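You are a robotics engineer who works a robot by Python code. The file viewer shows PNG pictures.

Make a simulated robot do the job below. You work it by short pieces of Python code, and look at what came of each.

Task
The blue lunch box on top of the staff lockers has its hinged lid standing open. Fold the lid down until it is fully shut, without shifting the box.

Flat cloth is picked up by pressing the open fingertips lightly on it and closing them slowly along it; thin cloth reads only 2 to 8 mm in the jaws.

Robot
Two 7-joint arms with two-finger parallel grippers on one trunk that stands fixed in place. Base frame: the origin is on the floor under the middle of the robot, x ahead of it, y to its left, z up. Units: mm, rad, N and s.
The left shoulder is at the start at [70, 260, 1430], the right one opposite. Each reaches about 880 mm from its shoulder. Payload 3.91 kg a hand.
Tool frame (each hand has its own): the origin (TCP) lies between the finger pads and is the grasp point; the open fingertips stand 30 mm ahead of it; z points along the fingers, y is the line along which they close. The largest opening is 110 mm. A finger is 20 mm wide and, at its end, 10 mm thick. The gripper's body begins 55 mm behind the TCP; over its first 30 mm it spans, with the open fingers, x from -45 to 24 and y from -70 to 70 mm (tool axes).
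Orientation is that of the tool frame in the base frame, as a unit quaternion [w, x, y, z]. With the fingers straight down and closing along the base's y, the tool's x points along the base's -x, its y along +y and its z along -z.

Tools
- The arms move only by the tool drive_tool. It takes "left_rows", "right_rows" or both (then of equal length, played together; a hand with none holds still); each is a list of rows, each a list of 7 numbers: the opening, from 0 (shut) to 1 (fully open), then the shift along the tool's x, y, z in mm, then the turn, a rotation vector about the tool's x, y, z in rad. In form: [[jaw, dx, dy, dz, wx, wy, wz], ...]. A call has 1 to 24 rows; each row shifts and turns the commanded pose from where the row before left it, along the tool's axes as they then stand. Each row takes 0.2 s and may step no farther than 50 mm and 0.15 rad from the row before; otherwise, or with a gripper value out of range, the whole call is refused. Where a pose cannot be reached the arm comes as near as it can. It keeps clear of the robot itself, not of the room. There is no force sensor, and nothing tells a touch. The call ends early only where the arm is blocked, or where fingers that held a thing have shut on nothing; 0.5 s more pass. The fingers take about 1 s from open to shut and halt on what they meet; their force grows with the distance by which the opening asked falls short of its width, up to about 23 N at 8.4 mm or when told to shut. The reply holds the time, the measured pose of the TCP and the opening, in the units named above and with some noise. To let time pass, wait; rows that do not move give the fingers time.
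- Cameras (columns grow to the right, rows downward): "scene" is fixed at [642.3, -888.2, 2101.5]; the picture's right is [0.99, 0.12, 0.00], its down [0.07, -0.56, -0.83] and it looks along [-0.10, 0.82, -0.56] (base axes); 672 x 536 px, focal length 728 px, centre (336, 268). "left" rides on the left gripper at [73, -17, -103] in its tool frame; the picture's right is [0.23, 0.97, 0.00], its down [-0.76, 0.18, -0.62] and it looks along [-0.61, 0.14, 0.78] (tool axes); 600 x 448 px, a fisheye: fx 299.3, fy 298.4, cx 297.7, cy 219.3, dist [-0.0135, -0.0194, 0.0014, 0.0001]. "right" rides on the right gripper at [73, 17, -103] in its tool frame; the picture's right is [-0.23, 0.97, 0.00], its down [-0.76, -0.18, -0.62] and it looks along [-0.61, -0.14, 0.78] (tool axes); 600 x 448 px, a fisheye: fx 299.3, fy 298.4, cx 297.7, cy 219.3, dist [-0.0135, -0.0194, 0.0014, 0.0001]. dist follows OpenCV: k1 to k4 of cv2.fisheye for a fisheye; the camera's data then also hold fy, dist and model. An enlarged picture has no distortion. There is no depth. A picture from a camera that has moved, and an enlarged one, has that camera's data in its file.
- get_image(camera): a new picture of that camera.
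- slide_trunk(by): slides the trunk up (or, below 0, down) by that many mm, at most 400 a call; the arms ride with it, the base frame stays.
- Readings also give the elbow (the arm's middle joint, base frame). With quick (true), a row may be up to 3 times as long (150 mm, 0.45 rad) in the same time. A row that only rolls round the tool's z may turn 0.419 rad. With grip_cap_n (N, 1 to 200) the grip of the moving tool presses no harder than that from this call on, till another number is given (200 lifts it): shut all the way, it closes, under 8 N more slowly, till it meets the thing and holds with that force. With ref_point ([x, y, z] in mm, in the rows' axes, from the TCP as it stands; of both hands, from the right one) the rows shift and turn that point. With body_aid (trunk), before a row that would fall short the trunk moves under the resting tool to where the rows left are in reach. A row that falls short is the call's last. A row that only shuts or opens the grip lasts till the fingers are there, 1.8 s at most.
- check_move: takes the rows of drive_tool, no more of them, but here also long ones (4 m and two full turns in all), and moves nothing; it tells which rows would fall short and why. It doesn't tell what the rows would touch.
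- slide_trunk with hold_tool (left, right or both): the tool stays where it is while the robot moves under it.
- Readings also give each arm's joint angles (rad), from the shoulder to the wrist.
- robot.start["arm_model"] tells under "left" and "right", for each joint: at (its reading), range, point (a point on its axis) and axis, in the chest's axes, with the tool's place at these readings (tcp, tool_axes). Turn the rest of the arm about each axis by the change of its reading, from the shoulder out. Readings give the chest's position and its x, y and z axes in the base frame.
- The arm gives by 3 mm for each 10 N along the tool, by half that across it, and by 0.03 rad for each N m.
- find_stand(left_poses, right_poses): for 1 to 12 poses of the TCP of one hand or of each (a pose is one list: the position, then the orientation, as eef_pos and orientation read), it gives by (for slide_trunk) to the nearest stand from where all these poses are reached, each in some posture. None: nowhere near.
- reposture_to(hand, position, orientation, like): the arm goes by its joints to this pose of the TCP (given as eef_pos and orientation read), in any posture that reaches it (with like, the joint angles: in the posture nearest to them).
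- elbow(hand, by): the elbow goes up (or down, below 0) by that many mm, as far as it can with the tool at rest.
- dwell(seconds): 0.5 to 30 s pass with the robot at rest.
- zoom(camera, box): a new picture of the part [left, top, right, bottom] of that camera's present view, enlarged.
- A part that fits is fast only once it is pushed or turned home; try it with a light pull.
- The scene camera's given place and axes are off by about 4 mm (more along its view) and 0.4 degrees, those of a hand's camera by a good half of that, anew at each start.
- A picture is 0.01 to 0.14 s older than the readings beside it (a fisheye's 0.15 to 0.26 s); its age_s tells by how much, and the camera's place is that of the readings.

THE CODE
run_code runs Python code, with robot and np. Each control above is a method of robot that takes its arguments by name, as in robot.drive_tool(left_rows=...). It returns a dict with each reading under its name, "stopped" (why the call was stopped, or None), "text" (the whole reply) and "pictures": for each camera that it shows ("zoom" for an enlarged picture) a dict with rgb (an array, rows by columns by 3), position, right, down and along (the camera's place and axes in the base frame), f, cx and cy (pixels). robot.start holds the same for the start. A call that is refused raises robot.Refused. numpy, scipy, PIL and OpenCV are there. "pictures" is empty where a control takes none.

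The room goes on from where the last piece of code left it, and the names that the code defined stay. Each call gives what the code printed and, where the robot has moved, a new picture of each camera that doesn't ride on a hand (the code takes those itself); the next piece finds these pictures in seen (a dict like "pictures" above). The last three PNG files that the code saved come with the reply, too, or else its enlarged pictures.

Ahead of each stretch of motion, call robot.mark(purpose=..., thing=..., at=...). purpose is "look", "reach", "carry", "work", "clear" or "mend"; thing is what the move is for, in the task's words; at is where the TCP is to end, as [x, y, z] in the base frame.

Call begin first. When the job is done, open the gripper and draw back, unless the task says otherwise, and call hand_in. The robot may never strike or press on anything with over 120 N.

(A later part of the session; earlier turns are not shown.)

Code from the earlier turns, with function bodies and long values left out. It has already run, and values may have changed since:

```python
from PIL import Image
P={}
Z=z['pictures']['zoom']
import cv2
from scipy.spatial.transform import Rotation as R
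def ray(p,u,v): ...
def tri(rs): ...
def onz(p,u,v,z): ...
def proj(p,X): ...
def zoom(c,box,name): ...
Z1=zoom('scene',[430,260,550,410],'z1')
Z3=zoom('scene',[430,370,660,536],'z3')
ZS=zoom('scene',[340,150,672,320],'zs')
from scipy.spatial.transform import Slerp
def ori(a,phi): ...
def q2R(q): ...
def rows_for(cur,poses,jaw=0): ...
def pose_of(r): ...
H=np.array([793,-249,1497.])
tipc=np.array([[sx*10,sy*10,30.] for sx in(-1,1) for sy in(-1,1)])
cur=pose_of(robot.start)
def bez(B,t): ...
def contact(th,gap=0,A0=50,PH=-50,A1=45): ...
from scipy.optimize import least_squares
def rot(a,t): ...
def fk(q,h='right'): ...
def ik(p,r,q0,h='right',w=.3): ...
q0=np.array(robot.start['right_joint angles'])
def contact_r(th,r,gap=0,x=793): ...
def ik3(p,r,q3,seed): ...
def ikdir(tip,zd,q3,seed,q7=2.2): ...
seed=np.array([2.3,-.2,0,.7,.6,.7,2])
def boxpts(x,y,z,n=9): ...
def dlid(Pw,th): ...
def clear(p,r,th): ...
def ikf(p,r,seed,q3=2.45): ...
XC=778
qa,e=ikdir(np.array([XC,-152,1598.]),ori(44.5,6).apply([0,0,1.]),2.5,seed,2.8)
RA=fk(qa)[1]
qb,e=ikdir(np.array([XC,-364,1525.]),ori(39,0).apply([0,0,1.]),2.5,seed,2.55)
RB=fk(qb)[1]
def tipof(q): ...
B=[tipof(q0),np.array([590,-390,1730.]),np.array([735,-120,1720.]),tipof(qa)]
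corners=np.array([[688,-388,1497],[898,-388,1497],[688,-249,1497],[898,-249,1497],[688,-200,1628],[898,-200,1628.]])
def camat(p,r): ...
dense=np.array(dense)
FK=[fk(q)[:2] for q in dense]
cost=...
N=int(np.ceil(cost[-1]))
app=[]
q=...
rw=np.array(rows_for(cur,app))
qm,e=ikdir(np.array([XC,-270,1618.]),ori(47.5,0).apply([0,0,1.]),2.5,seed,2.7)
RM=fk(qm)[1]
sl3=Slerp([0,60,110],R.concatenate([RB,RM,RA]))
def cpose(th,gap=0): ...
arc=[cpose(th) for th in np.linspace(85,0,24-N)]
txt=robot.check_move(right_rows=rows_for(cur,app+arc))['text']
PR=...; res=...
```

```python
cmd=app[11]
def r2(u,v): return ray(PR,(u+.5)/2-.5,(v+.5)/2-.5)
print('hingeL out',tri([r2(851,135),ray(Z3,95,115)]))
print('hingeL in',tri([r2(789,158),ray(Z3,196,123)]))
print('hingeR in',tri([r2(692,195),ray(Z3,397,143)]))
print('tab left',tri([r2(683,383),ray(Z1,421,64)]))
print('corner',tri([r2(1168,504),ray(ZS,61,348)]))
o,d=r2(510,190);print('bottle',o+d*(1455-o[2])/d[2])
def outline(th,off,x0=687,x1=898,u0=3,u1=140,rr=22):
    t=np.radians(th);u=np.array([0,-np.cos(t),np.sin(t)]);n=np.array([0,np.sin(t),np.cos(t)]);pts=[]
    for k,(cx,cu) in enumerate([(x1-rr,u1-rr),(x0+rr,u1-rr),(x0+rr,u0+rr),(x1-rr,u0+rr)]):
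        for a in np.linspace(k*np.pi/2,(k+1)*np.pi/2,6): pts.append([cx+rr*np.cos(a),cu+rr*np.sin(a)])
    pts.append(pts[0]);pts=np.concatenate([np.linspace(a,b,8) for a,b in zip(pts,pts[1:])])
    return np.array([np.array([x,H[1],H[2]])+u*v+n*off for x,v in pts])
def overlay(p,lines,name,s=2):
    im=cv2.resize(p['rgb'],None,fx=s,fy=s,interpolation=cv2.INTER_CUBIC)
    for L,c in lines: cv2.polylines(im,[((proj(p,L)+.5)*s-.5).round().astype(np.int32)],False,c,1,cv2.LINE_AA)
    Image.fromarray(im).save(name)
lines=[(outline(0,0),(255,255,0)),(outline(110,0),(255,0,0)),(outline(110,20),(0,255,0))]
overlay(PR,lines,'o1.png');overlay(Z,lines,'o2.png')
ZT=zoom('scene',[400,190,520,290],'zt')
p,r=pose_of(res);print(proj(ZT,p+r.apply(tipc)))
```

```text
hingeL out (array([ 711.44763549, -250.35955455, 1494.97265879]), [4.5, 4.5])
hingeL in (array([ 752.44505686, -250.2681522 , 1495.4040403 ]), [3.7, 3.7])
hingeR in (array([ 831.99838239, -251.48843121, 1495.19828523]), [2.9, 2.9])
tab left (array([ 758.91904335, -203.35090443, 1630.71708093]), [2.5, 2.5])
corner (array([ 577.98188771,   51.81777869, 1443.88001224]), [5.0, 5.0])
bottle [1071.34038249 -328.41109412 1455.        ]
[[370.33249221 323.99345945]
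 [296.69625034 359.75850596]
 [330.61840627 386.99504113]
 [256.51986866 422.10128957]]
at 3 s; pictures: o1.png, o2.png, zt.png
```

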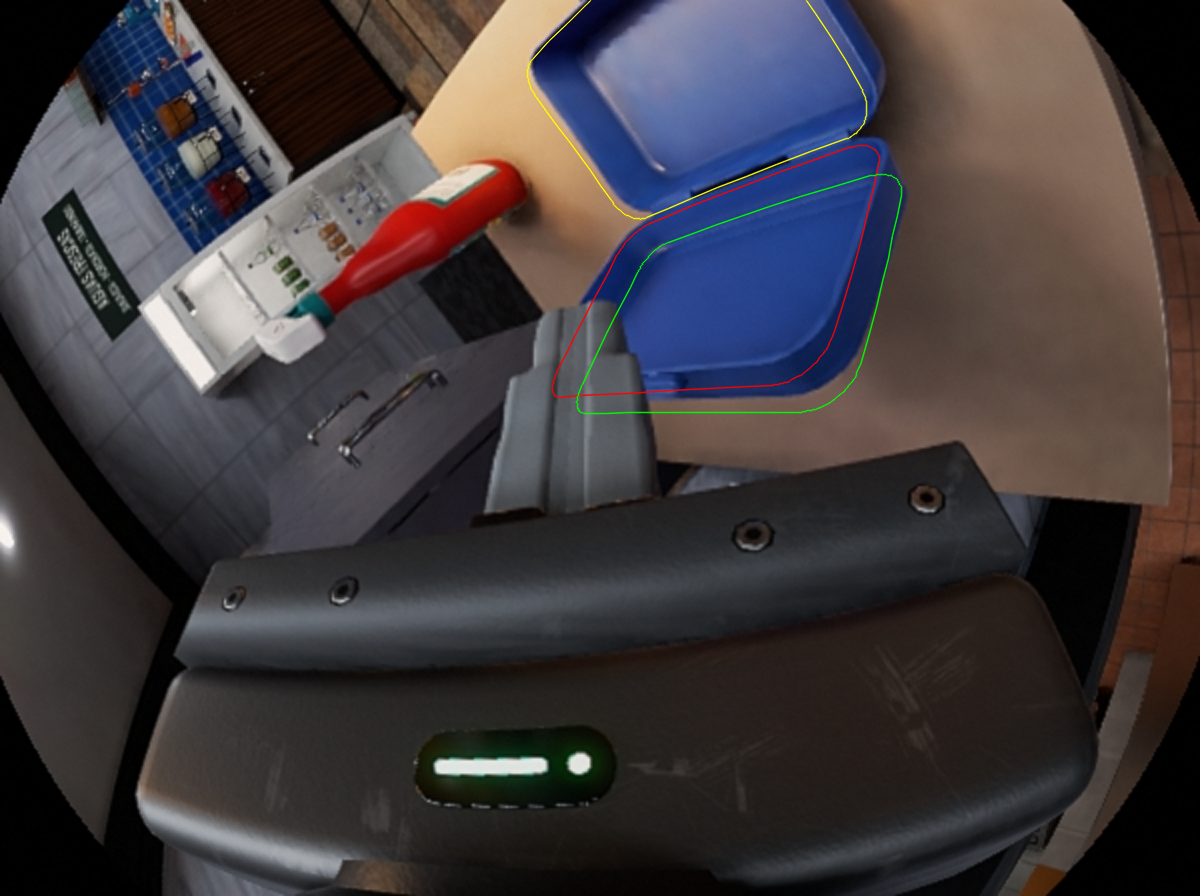

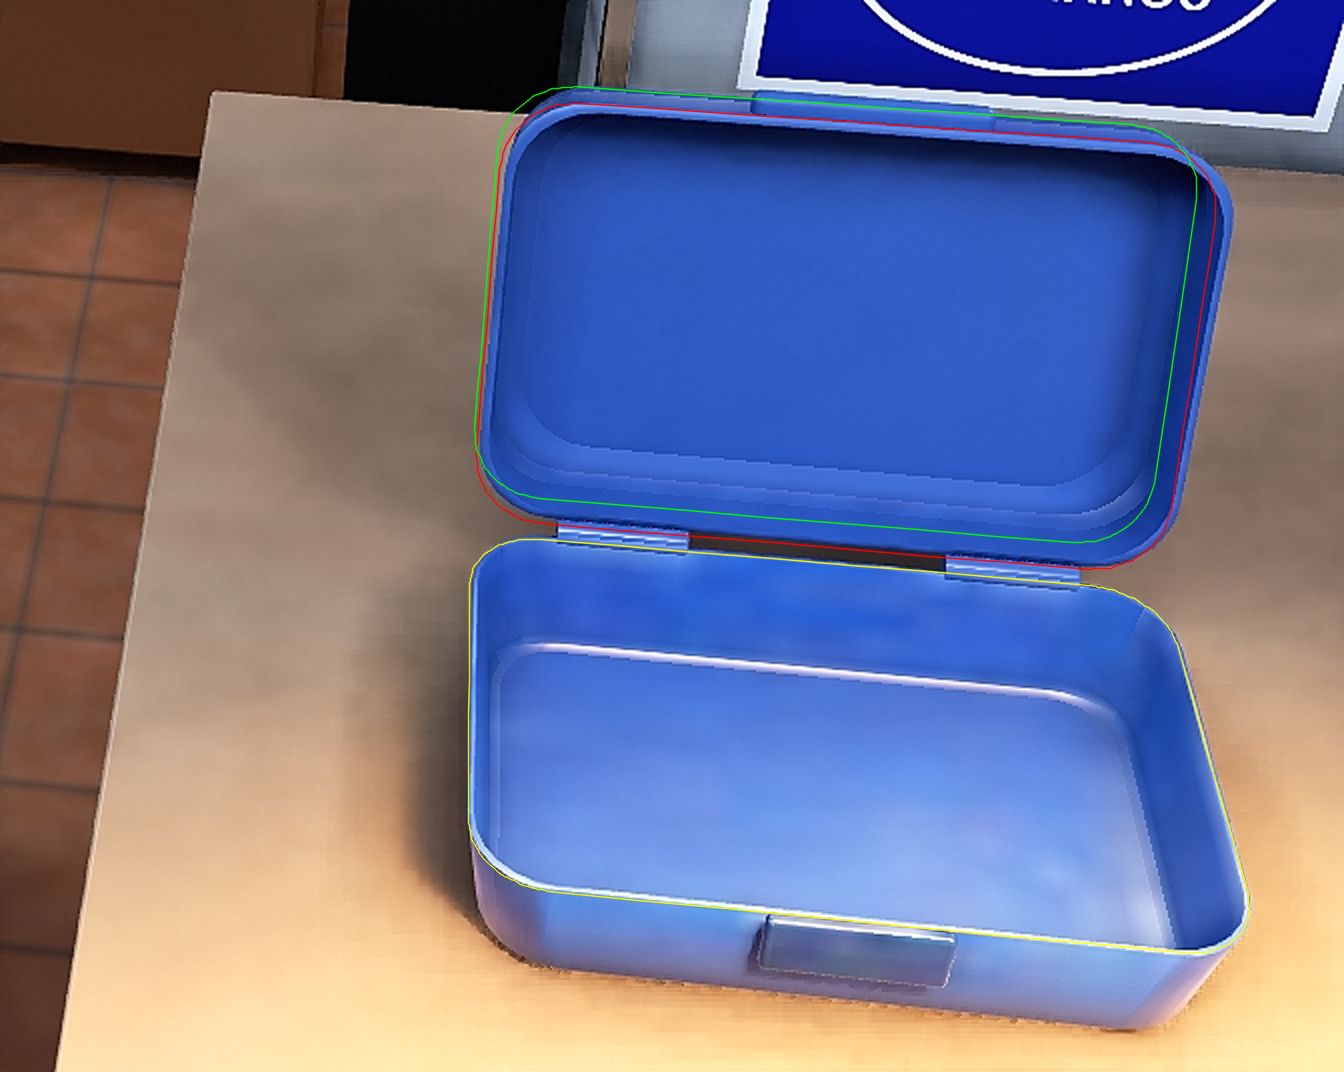

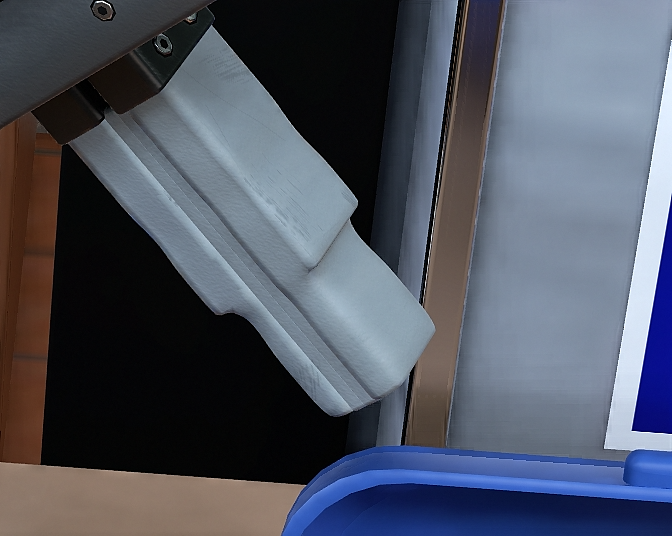

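```python
H=np.array([783,-251,1496.]);XC=770;RC=118;T=22
def dlid(Pw,th):
    t=np.radians(th);u=np.array([0,-np.cos(t),np.sin(t)]);n=np.array([0,np.sin(t),np.cos(t)])
    d2=np.abs(np.stack([Pw[:,0]-H[0],(Pw-H)@u-71],1))-[106-22,69-22]
    a=np.linalg.norm(np.maximum(d2,0),axis=1)+np.minimum(d2.max(1),0)-22
    d=np.stack([a,np.abs((Pw-H)@n-T/2)-T/2],1)
    return (np.linalg.norm(np.maximum(d,0),axis=1)+np.minimum(d.max(1),0)).min()
qa2,e=ikdir(np.array([XC,-156,1598.]),ori(43.5,5).apply([0,0,1.]),2.5,seed,2.8);RA=fk(qa2)[1];print(qa2.round(2),e)
sl3=Slerp([0,60,110],R.concatenate([RB,RM,RA]))
B2=[cmd[0],np.array([700,-195,1700.]),np.array([738,-130,1665.]),fk(qa2)[0]]
slr=Slerp([0,.25,.5,1],R.concatenate([cmd[1],app[12][1],app[14][1],RA]))
app2=[(bez(B2,t),slr(t)) for t in np.linspace(0,1,8)[1:]]
q=np.array(res['right_joint angles'])
for p,r in app2:
    q,e=ik3(p,r,2.5,q);print(p.round(0),q.round(2),round(e,1),clear(p,r,110))
ths=[116,112,107,102,96,90,84,78]
arc=[cpose(th) for th in ths]
for th,(p,r) in zip(ths,arc):
    q,e=ik3(p,r,2.5,q);print(th,p.round(0),q.round(2),round(e,1),clear(p,r,min(th,110)))
print(robot.check_move(right_rows=rows_for(cmd,app2+arc+[cpose(t) for t in np.linspace(70,-2,9)]))['text'])
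```

```text
[ 2.38 -0.22  2.5   0.61  1.01  0.69  2.8 ] 2.328804673891261e-13
[ 682. -230. 1707.] [ 2.61 -0.22  2.5   0.81  0.92  0.86  2.71] 0.0 {'tip': 56, 'fing': 66, 'rail': 113, 'body': 143, 'cam': 145}
[ 696. -205. 1697.] [ 2.57 -0.23  2.5   0.74  0.96  0.83  2.74] 0.0 {'tip': 41, 'fing': 52, 'rail': 99, 'body': 129, 'cam': 125}
[ 710. -183. 1685.] [ 2.52 -0.23  2.5   0.7   1.    0.77  2.73] 0.0 {'tip': 31, 'fing': 40, 'rail': 81, 'body': 111, 'cam': 106}
[ 723. -166. 1671.] [ 2.47 -0.22  2.5   0.62  1.03  0.75  2.77] 0.0 {'tip': 24, 'fing': 33, 'rail': 66, 'body': 92, 'cam': 86}
[ 734. -154. 1656.] [ 2.41 -0.2   2.5   0.52  1.07  0.77  2.86] 0.0 {'tip': 22, 'fing': 26, 'rail': 51, 'body': 75, 'cam': 67}
[ 743. -151. 1638.] [ 2.37 -0.2   2.5   0.51  1.06  0.75  2.87] 0.0 {'tip': 21, 'fing': 22, 'rail': 35, 'body': 58, 'cam': 48}
[ 749. -158. 1620.] [ 2.38 -0.22  2.5   0.61  1.01  0.69  2.8 ] 0.0 {'tip': 13, 'fing': 10, 'rail': 16, 'body': 38, 'cam': 30}
116 [ 749. -170. 1608.] [ 2.41 -0.24  2.5   0.75  0.95  0.63  2.7 ] 0.0 {'tip': 5, 'fing': -2, 'rail': 4, 'body': 28, 'cam': 23}
112 [ 749. -176. 1614.] [ 2.4  -0.22  2.5   0.71  0.97  0.65  2.71] 0.0 {'tip': -3, 'fing': -6, 'rail': 6, 'body': 33, 'cam': 28}
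107 [ 749. -185. 1620.] [ 2.4  -0.2   2.5   0.69  0.98  0.66  2.72] 0.0 {'tip': -6, 'fing': -7, 'rail': 8, 'body': 36, 'cam': 31}
102 [ 749. -194. 1626.] [ 2.41 -0.19  2.5   0.69  0.97  0.67  2.73] 0.0 {'tip': -4, 'fing': -6, 'rail': 10, 'body': 37, 'cam': 32}
96 [ 749. -205. 1631.] [ 2.42 -0.17  2.5   0.69  0.96  0.67  2.73] 0.0 {'tip': -3, 'fing': -4, 'rail': 11, 'body': 39, 'cam': 34}
90 [ 749. -218. 1635.] [ 2.43 -0.16  2.5   0.7   0.95  0.67  2.73] 0.0 {'tip': -1, 'fing': -2, 'rail': 12, 'body': 42, 'cam': 36}
84 [ 749. -230. 1638.] [ 2.44 -0.15  2.5   0.73  0.93  0.67  2.71] 0.0 {'tip': 0, 'fing': -1, 'rail': 13, 'body': 43, 'cam': 38}
78 [ 748. -243. 1639.] [ 2.45 -0.14  2.5   0.75  0.91  0.66  2.7 ] 0.0 {'tip': 0, 'fing': 1, 'rail': 15, 'body': 43, 'cam': 38}
every row is in reach
at 3 s; pictures: scene
```

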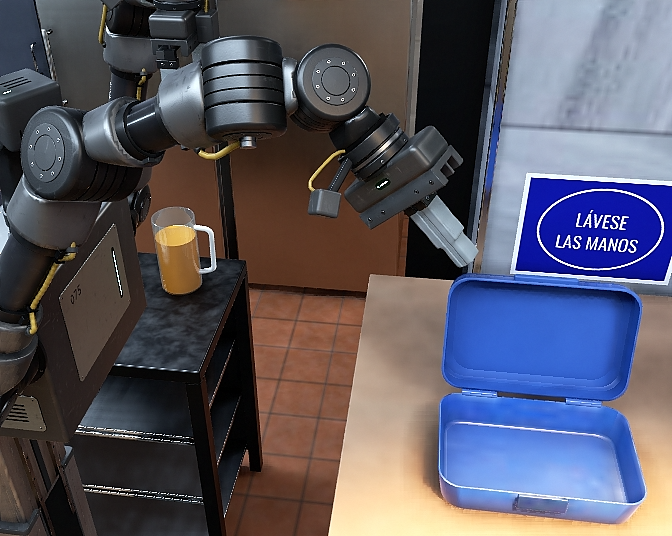

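```python
res=robot.drive_tool(right_rows=rows_for(cmd,app2));cmd=app2[-1]
print(res['stopped'],res['right_eef_pos'],cmd[0].round(1),res['right_joint angles'])
if res['stopped'] is None and np.linalg.norm(pose_of(res)[0]-cmd[0])<4:
    ZA=zoom('scene',[400,250,672,536],'za')
    arc=[(np.array([749,-168,1617.]),RA),(np.array([749,-178,1618.]),RA)]+[cpose(t) for t in (106,101,96,90,84,78)]
    robot.mark(purpose='work',thing='lid of the blue lunch box',at=[float(v) for v in cpose(0)[0].round()])
    res=robot.drive_tool(right_rows=rows_for(cmd,arc));cmd=arc[-1]
    print(res['stopped'],res['right_eef_pos'],cmd[0].round(1),res['right_joint angles'])
    ZB=zoom('scene',[400,250,672,536],'zb')
    PR=robot.get_image(camera='right')['pictures']['right'];Image.fromarray(PR['rgb']).save('r.png')
```

```text
None [749.6, -158.1, 1620.7] [ 749.3 -157.9 1619.7] [2.384, -0.215, 2.529, 0.62, 0.977, 0.712, 2.772]
None [747.0, -243.6, 1640.1] [ 748.4 -243.2 1639.2] [2.429, -0.134, 2.457, 0.71, 0.962, 0.648, 2.749]
at 7 s; pictures: scene, za.png, zb.png, r.png
```

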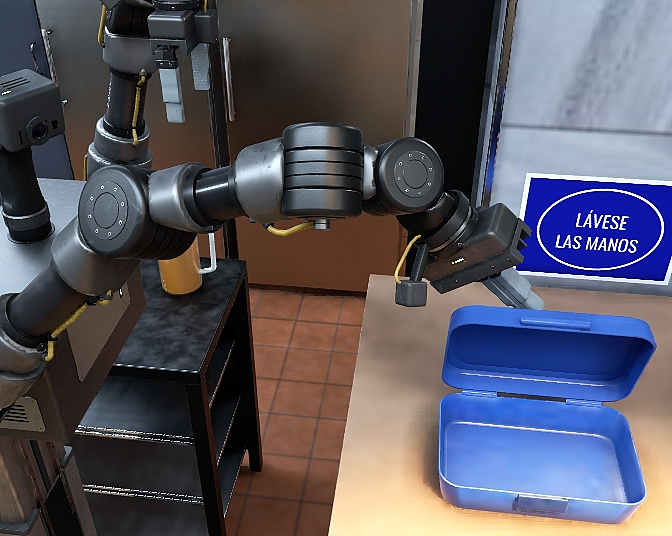

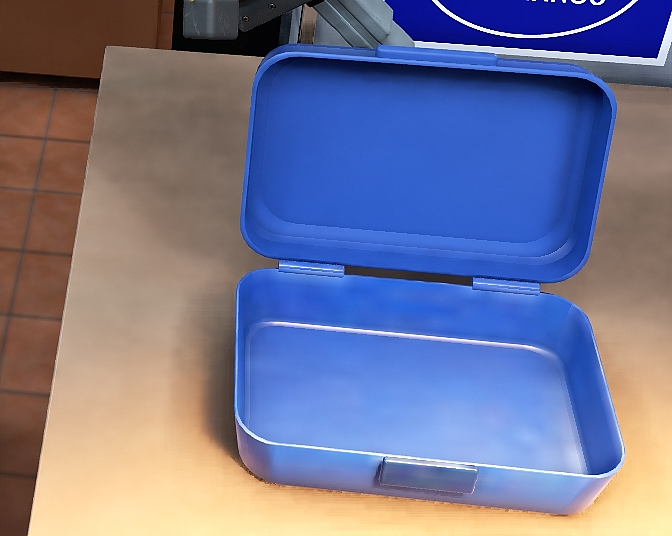

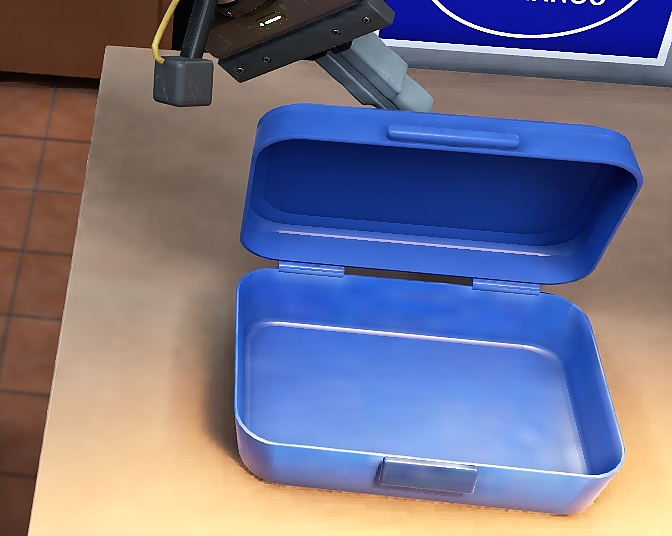

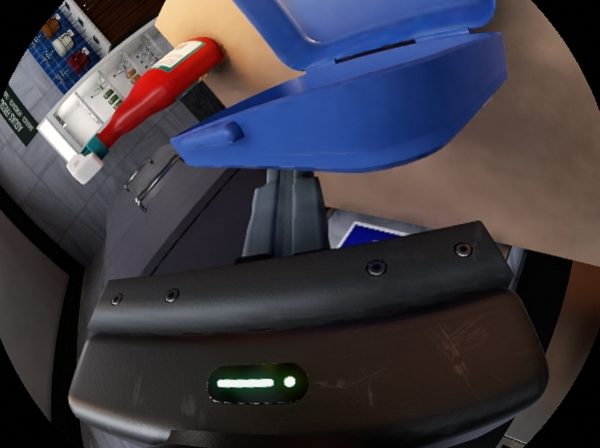

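```python
arc=[cpose(t) for t in (73,67,60,53,46,39,32,26,20,15,10,6)]
txt=robot.check_move(right_rows=rows_for(cmd,arc))['text'];print(txt)
if 'fall short' not in txt:
    res=robot.drive_tool(right_rows=rows_for(cmd,arc));cmd=arc[-1]
    print(res['stopped'],res['right_eef_pos'],cmd[0].round(1),res['right_joint angles'])
    ZB=zoom('scene',[400,250,672,536],'zb')
    ZC=zoom('scene',[430,370,660,536],'zc')
    PR=robot.get_image(camera='right')['pictures']['right'];Image.fromarray(PR['rgb']).resize((1200,896),Image.LANCZOS).save('r.png')
```

```text
every row is in reach
None [750.7, -366.1, 1561.9] [ 750.8 -365.1 1562.2] [2.349, 0.023, 2.389, 0.785, 0.976, 0.607, 2.639]
at 10 s; pictures: scene, zb.png, zc.png, r.png
```

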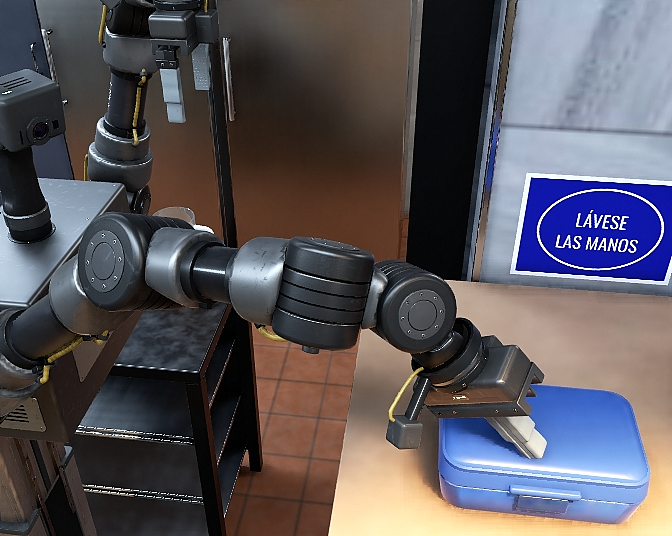

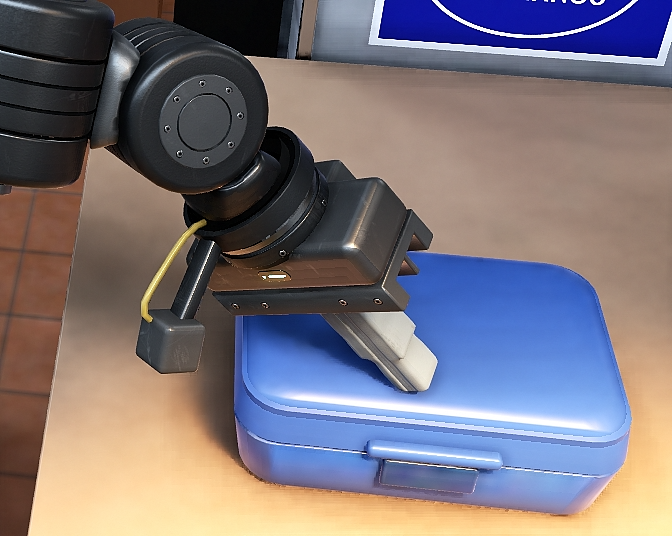

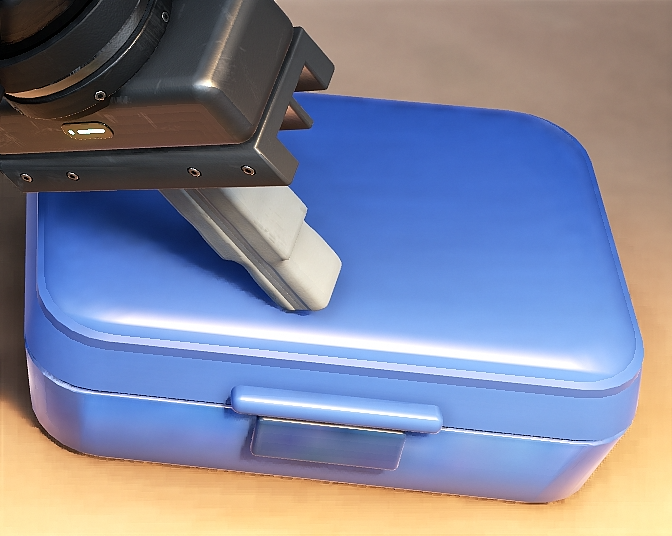

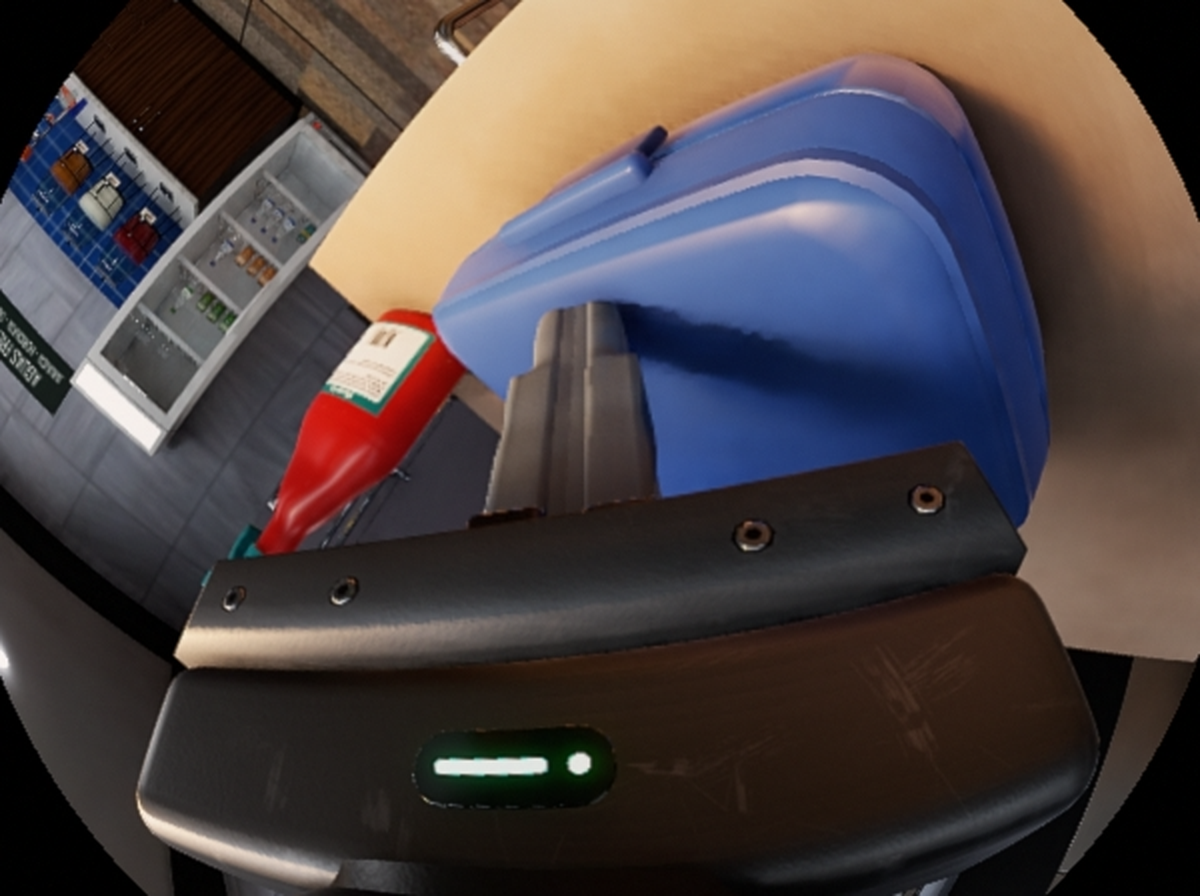

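```python
S0=zoom('scene',[490,470,590,536],'s0')
S1=zoom('scene',[430,440,530,520],'s1')
S2=zoom('scene',[570,455,660,530],'s2')
```

```text
at 10 s; pictures: s0.png, s1.png, s2.png
```

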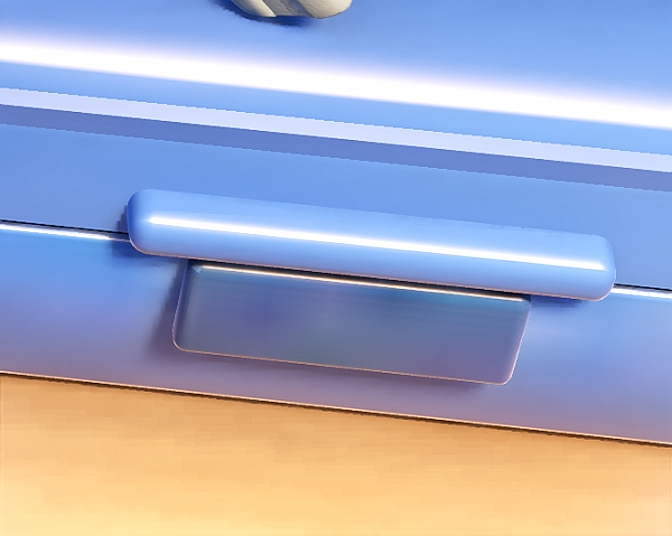

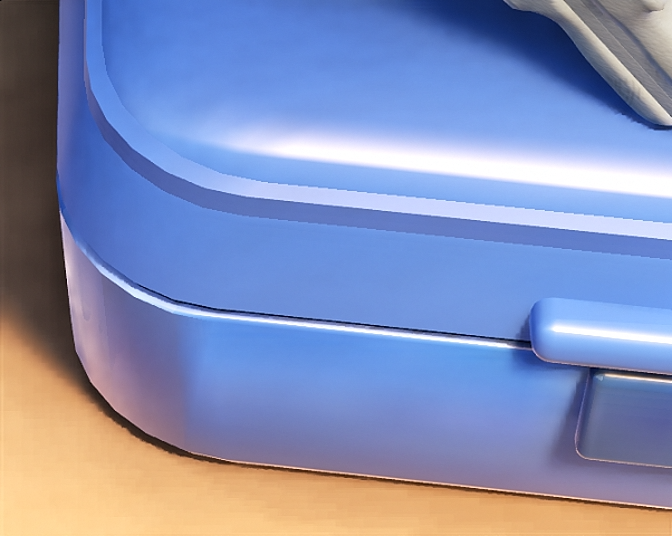

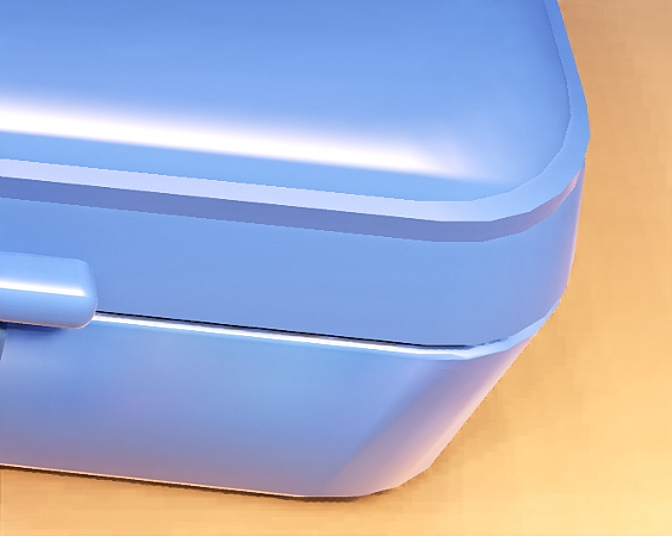

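```python
pr=[(cmd[0]+np.array([0,-.2*d,-d]),cmd[1]) for d in (2,3.7,5)]
robot.mark(purpose='work',thing='lid of the blue lunch box',at=[float(v) for v in pr[-1][0].round()])
res=robot.drive_tool(right_rows=rows_for(cmd,pr));cmd=pr[-1]
print(res['stopped'],res['right_eef_pos'],cmd[0].round(1),(pose_of(res)[1].inv()*cmd[1]).magnitude())
S0=zoom('scene',[490,470,590,536],'s0')
S2=zoom('scene',[570,455,660,530],'s2')
PR=robot.get_image(camera='right')['pictures']['right'];Image.fromarray(PR['rgb']).resize((1200,896),Image.LANCZOS).save('r.png')
```

```text
None [750.0, -365.6, 1559.7] [ 750.8 -366.1 1557.2] 0.011661192001020103
at 11 s; pictures: scene, s0.png, s2.png, r.png
```

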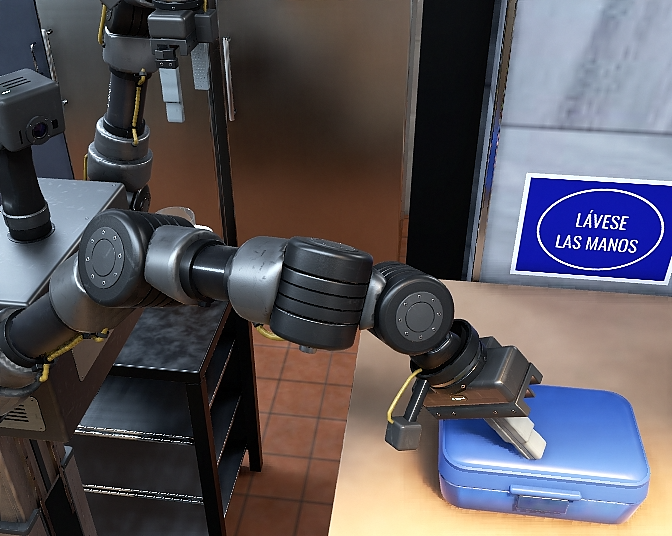

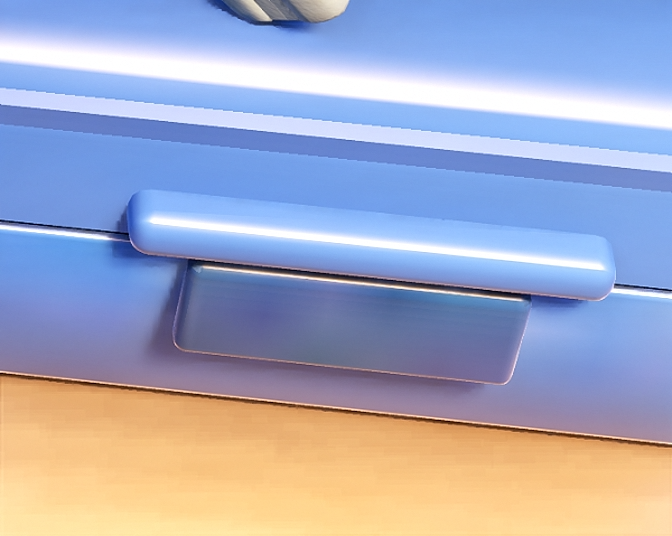

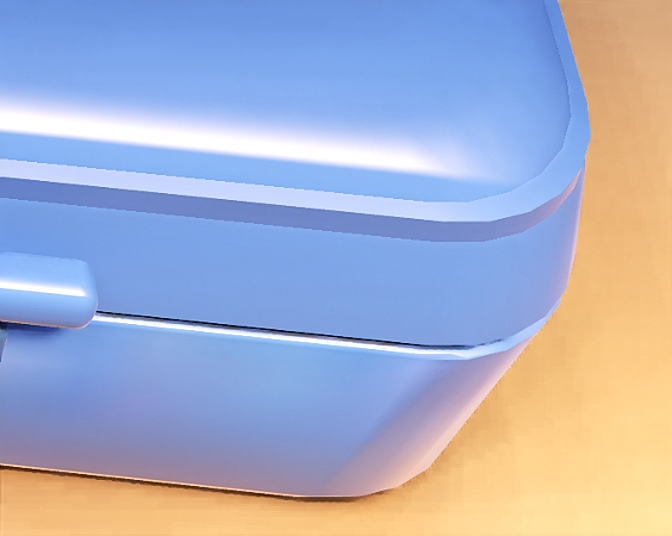

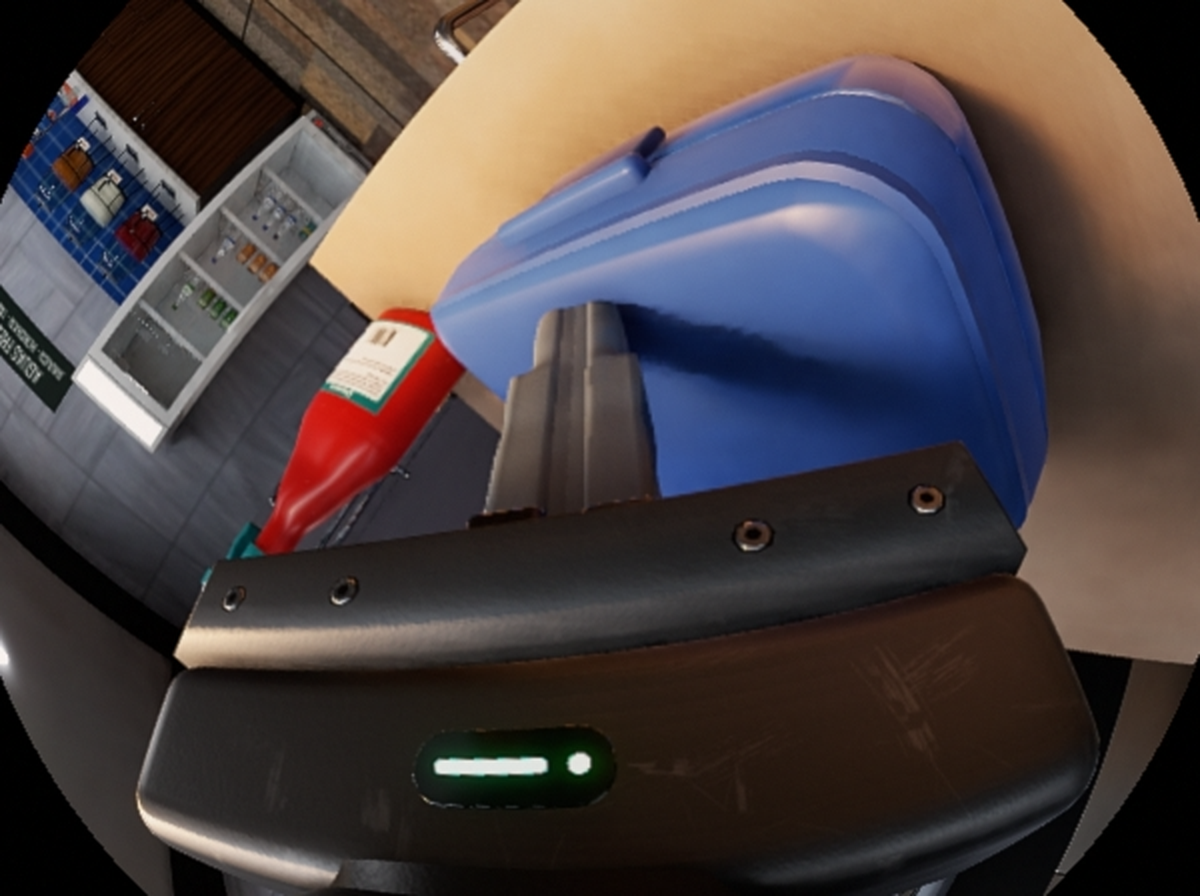

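```python
def zb(c,box,name,g=0.6):
    q=robot.zoom(camera=c,box=box)['pictures']['zoom'];Image.fromarray((255*(q['rgb']/255.)**g).astype(np.uint8)).resize((1000,int(1000*q['rgb'].shape[0]/q['rgb'].shape[1])),Image.LANCZOS).save(name+'.png');return q
A1=zb('right',[410,25,500,115],'a1')
A2=zb('right',[460,100,540,190],'a2')
A3=zb('right',[470,180,540,270],'a3')
```

```text
at 11 s; pictures: a1.png, a2.png, a3.png
```

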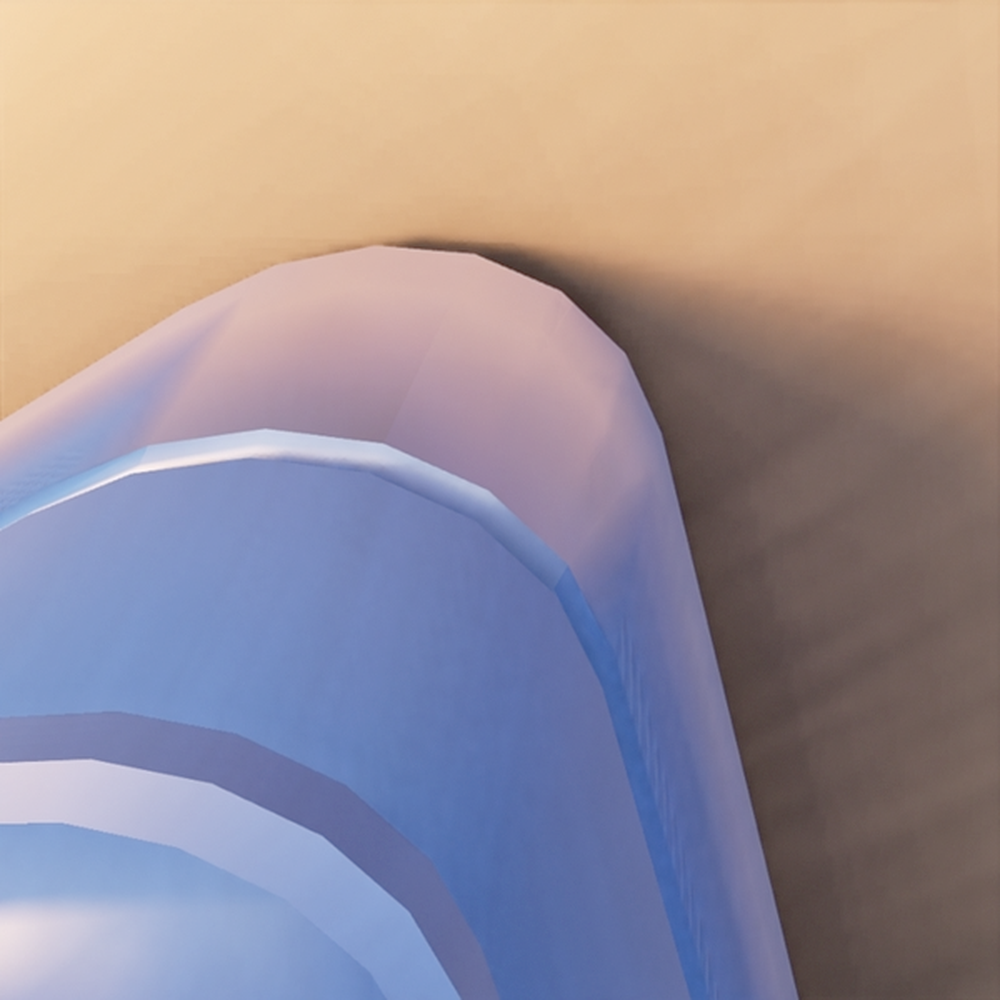

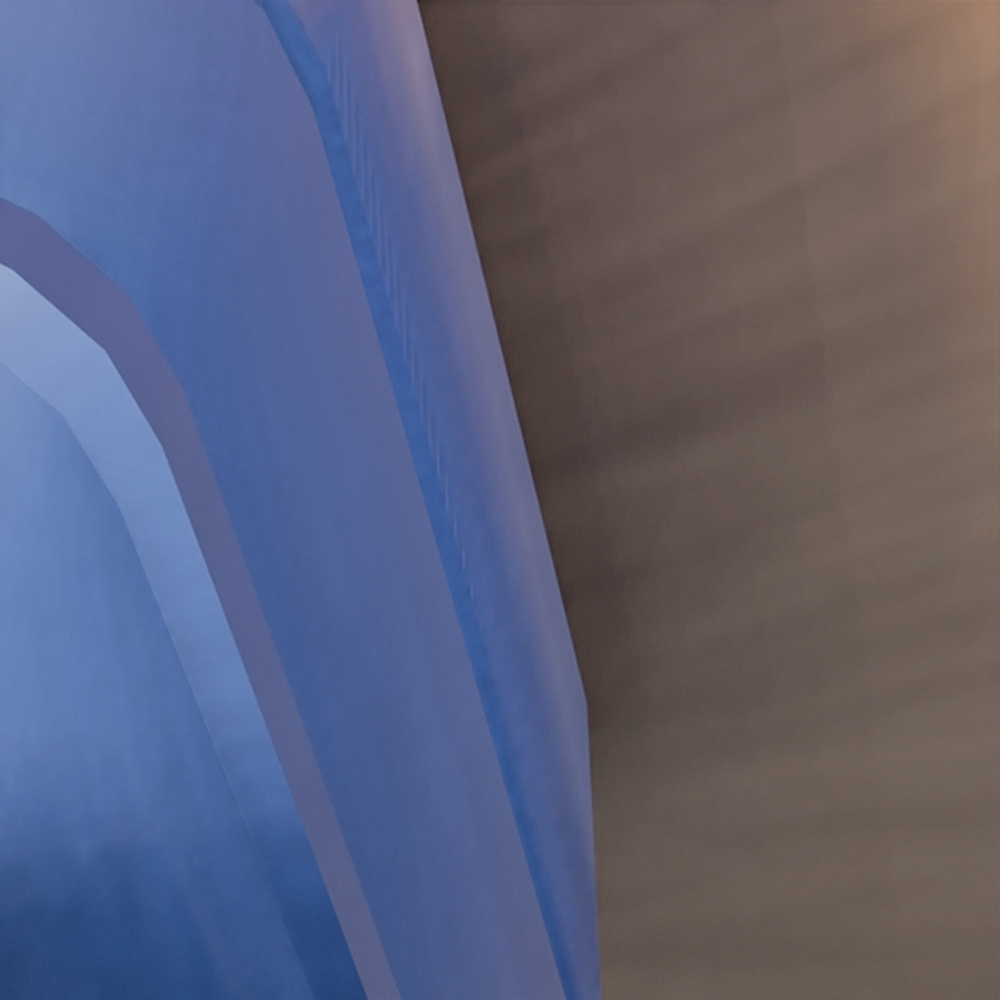

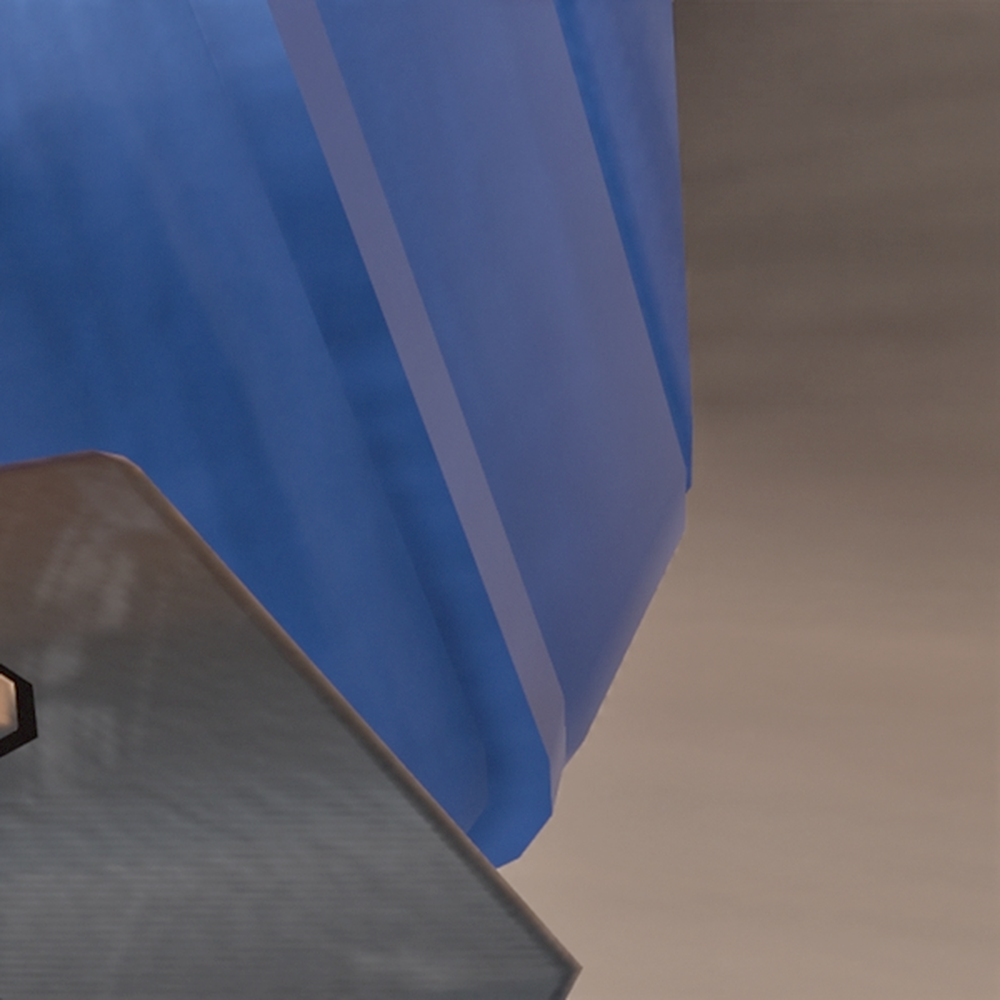

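```python
def gap(q,b,l):
    s=q['rgb'].shape[1]/1000
    X=onz(q,b[0]*s,b[1]*s,1496)
    g=np.linspace(-2,8,201);e=np.linalg.norm(proj(q,X+np.outer(g,[0,0,1]))/s-l,axis=1)
    return X.round(1),g[e.argmin()].round(2),e.min().round(1)
print(gap(A1,(570,566),(556,587)))
print(gap(A1,(490,491),(478,518)))
print(gap(A1,(266,429),(252,458)))
print(gap(A3,(691,484),(686,522)))
```

```text
(array([ 678.5, -372.9, 1496. ]), np.float64(2.15), np.float64(5.0))
(array([ 680.9, -378.7, 1496. ]), np.float64(2.6), np.float64(0.2))
(array([ 689.7, -387.5, 1496. ]), np.float64(2.85), np.float64(1.6))
(array([ 678.9, -271.4, 1496. ]), np.float64(2.8), np.float64(3.4))
at 11 s; pictures: none, as the robot has not moved
```

```python
offs=[(-1,0,8),(-8,0,26),(-25,0,50),(-50,0,74),(-80,0,94),(-112,0,108),(-140,0,116),(-155,0,120)]
ret=[(cmd[0]+np.array(o,float),cmd[1]) for o in offs]
rw=rows_for(cmd,ret)
for row,j in zip(rw,[0,0,.1,.35,.6,.85,1,1]): row[0]=j
txt=robot.check_move(right_rows=rw)['text'];print(txt)
if 'fall short' not in txt:
    robot.mark(purpose='clear',thing='lid of the blue lunch box',at=[float(v) for v in ret[-1][0].round()])
    res=robot.drive_tool(right_rows=rw);cmd=ret[-1]
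    print(res['stopped'],res['right_eef_pos'],res['right_grip_width'])
    ZC=zoom('scene',[430,370,660,536],'zc')
    S0=zoom('scene',[490,470,590,536],'s0')
    PR=robot.get_image(camera='right')['pictures']['right'];Image.fromarray(PR['rgb']).save('r.png')
```

```text
every row is in reach
None [594.5, -367.3, 1677.6] 110.0
at 13 s; pictures: scene, zc.png, s0.png, r.png
```

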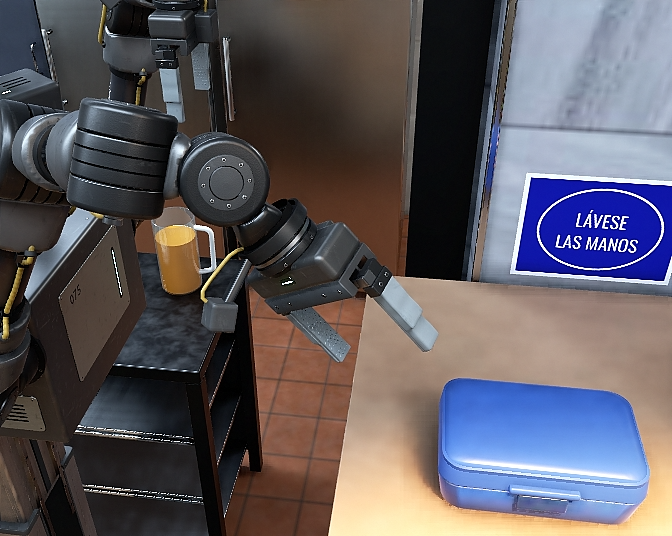

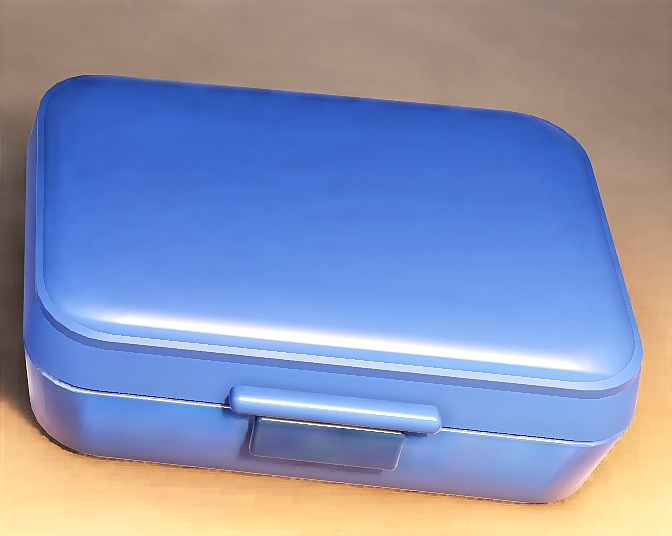

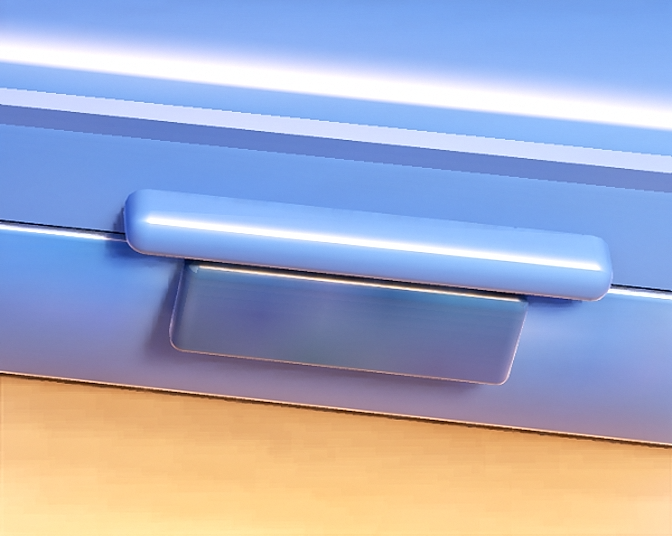

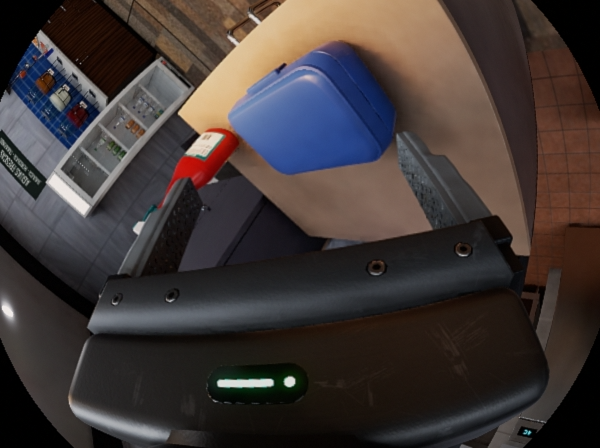

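Request:
hand_in()

```text
Handed in.
```

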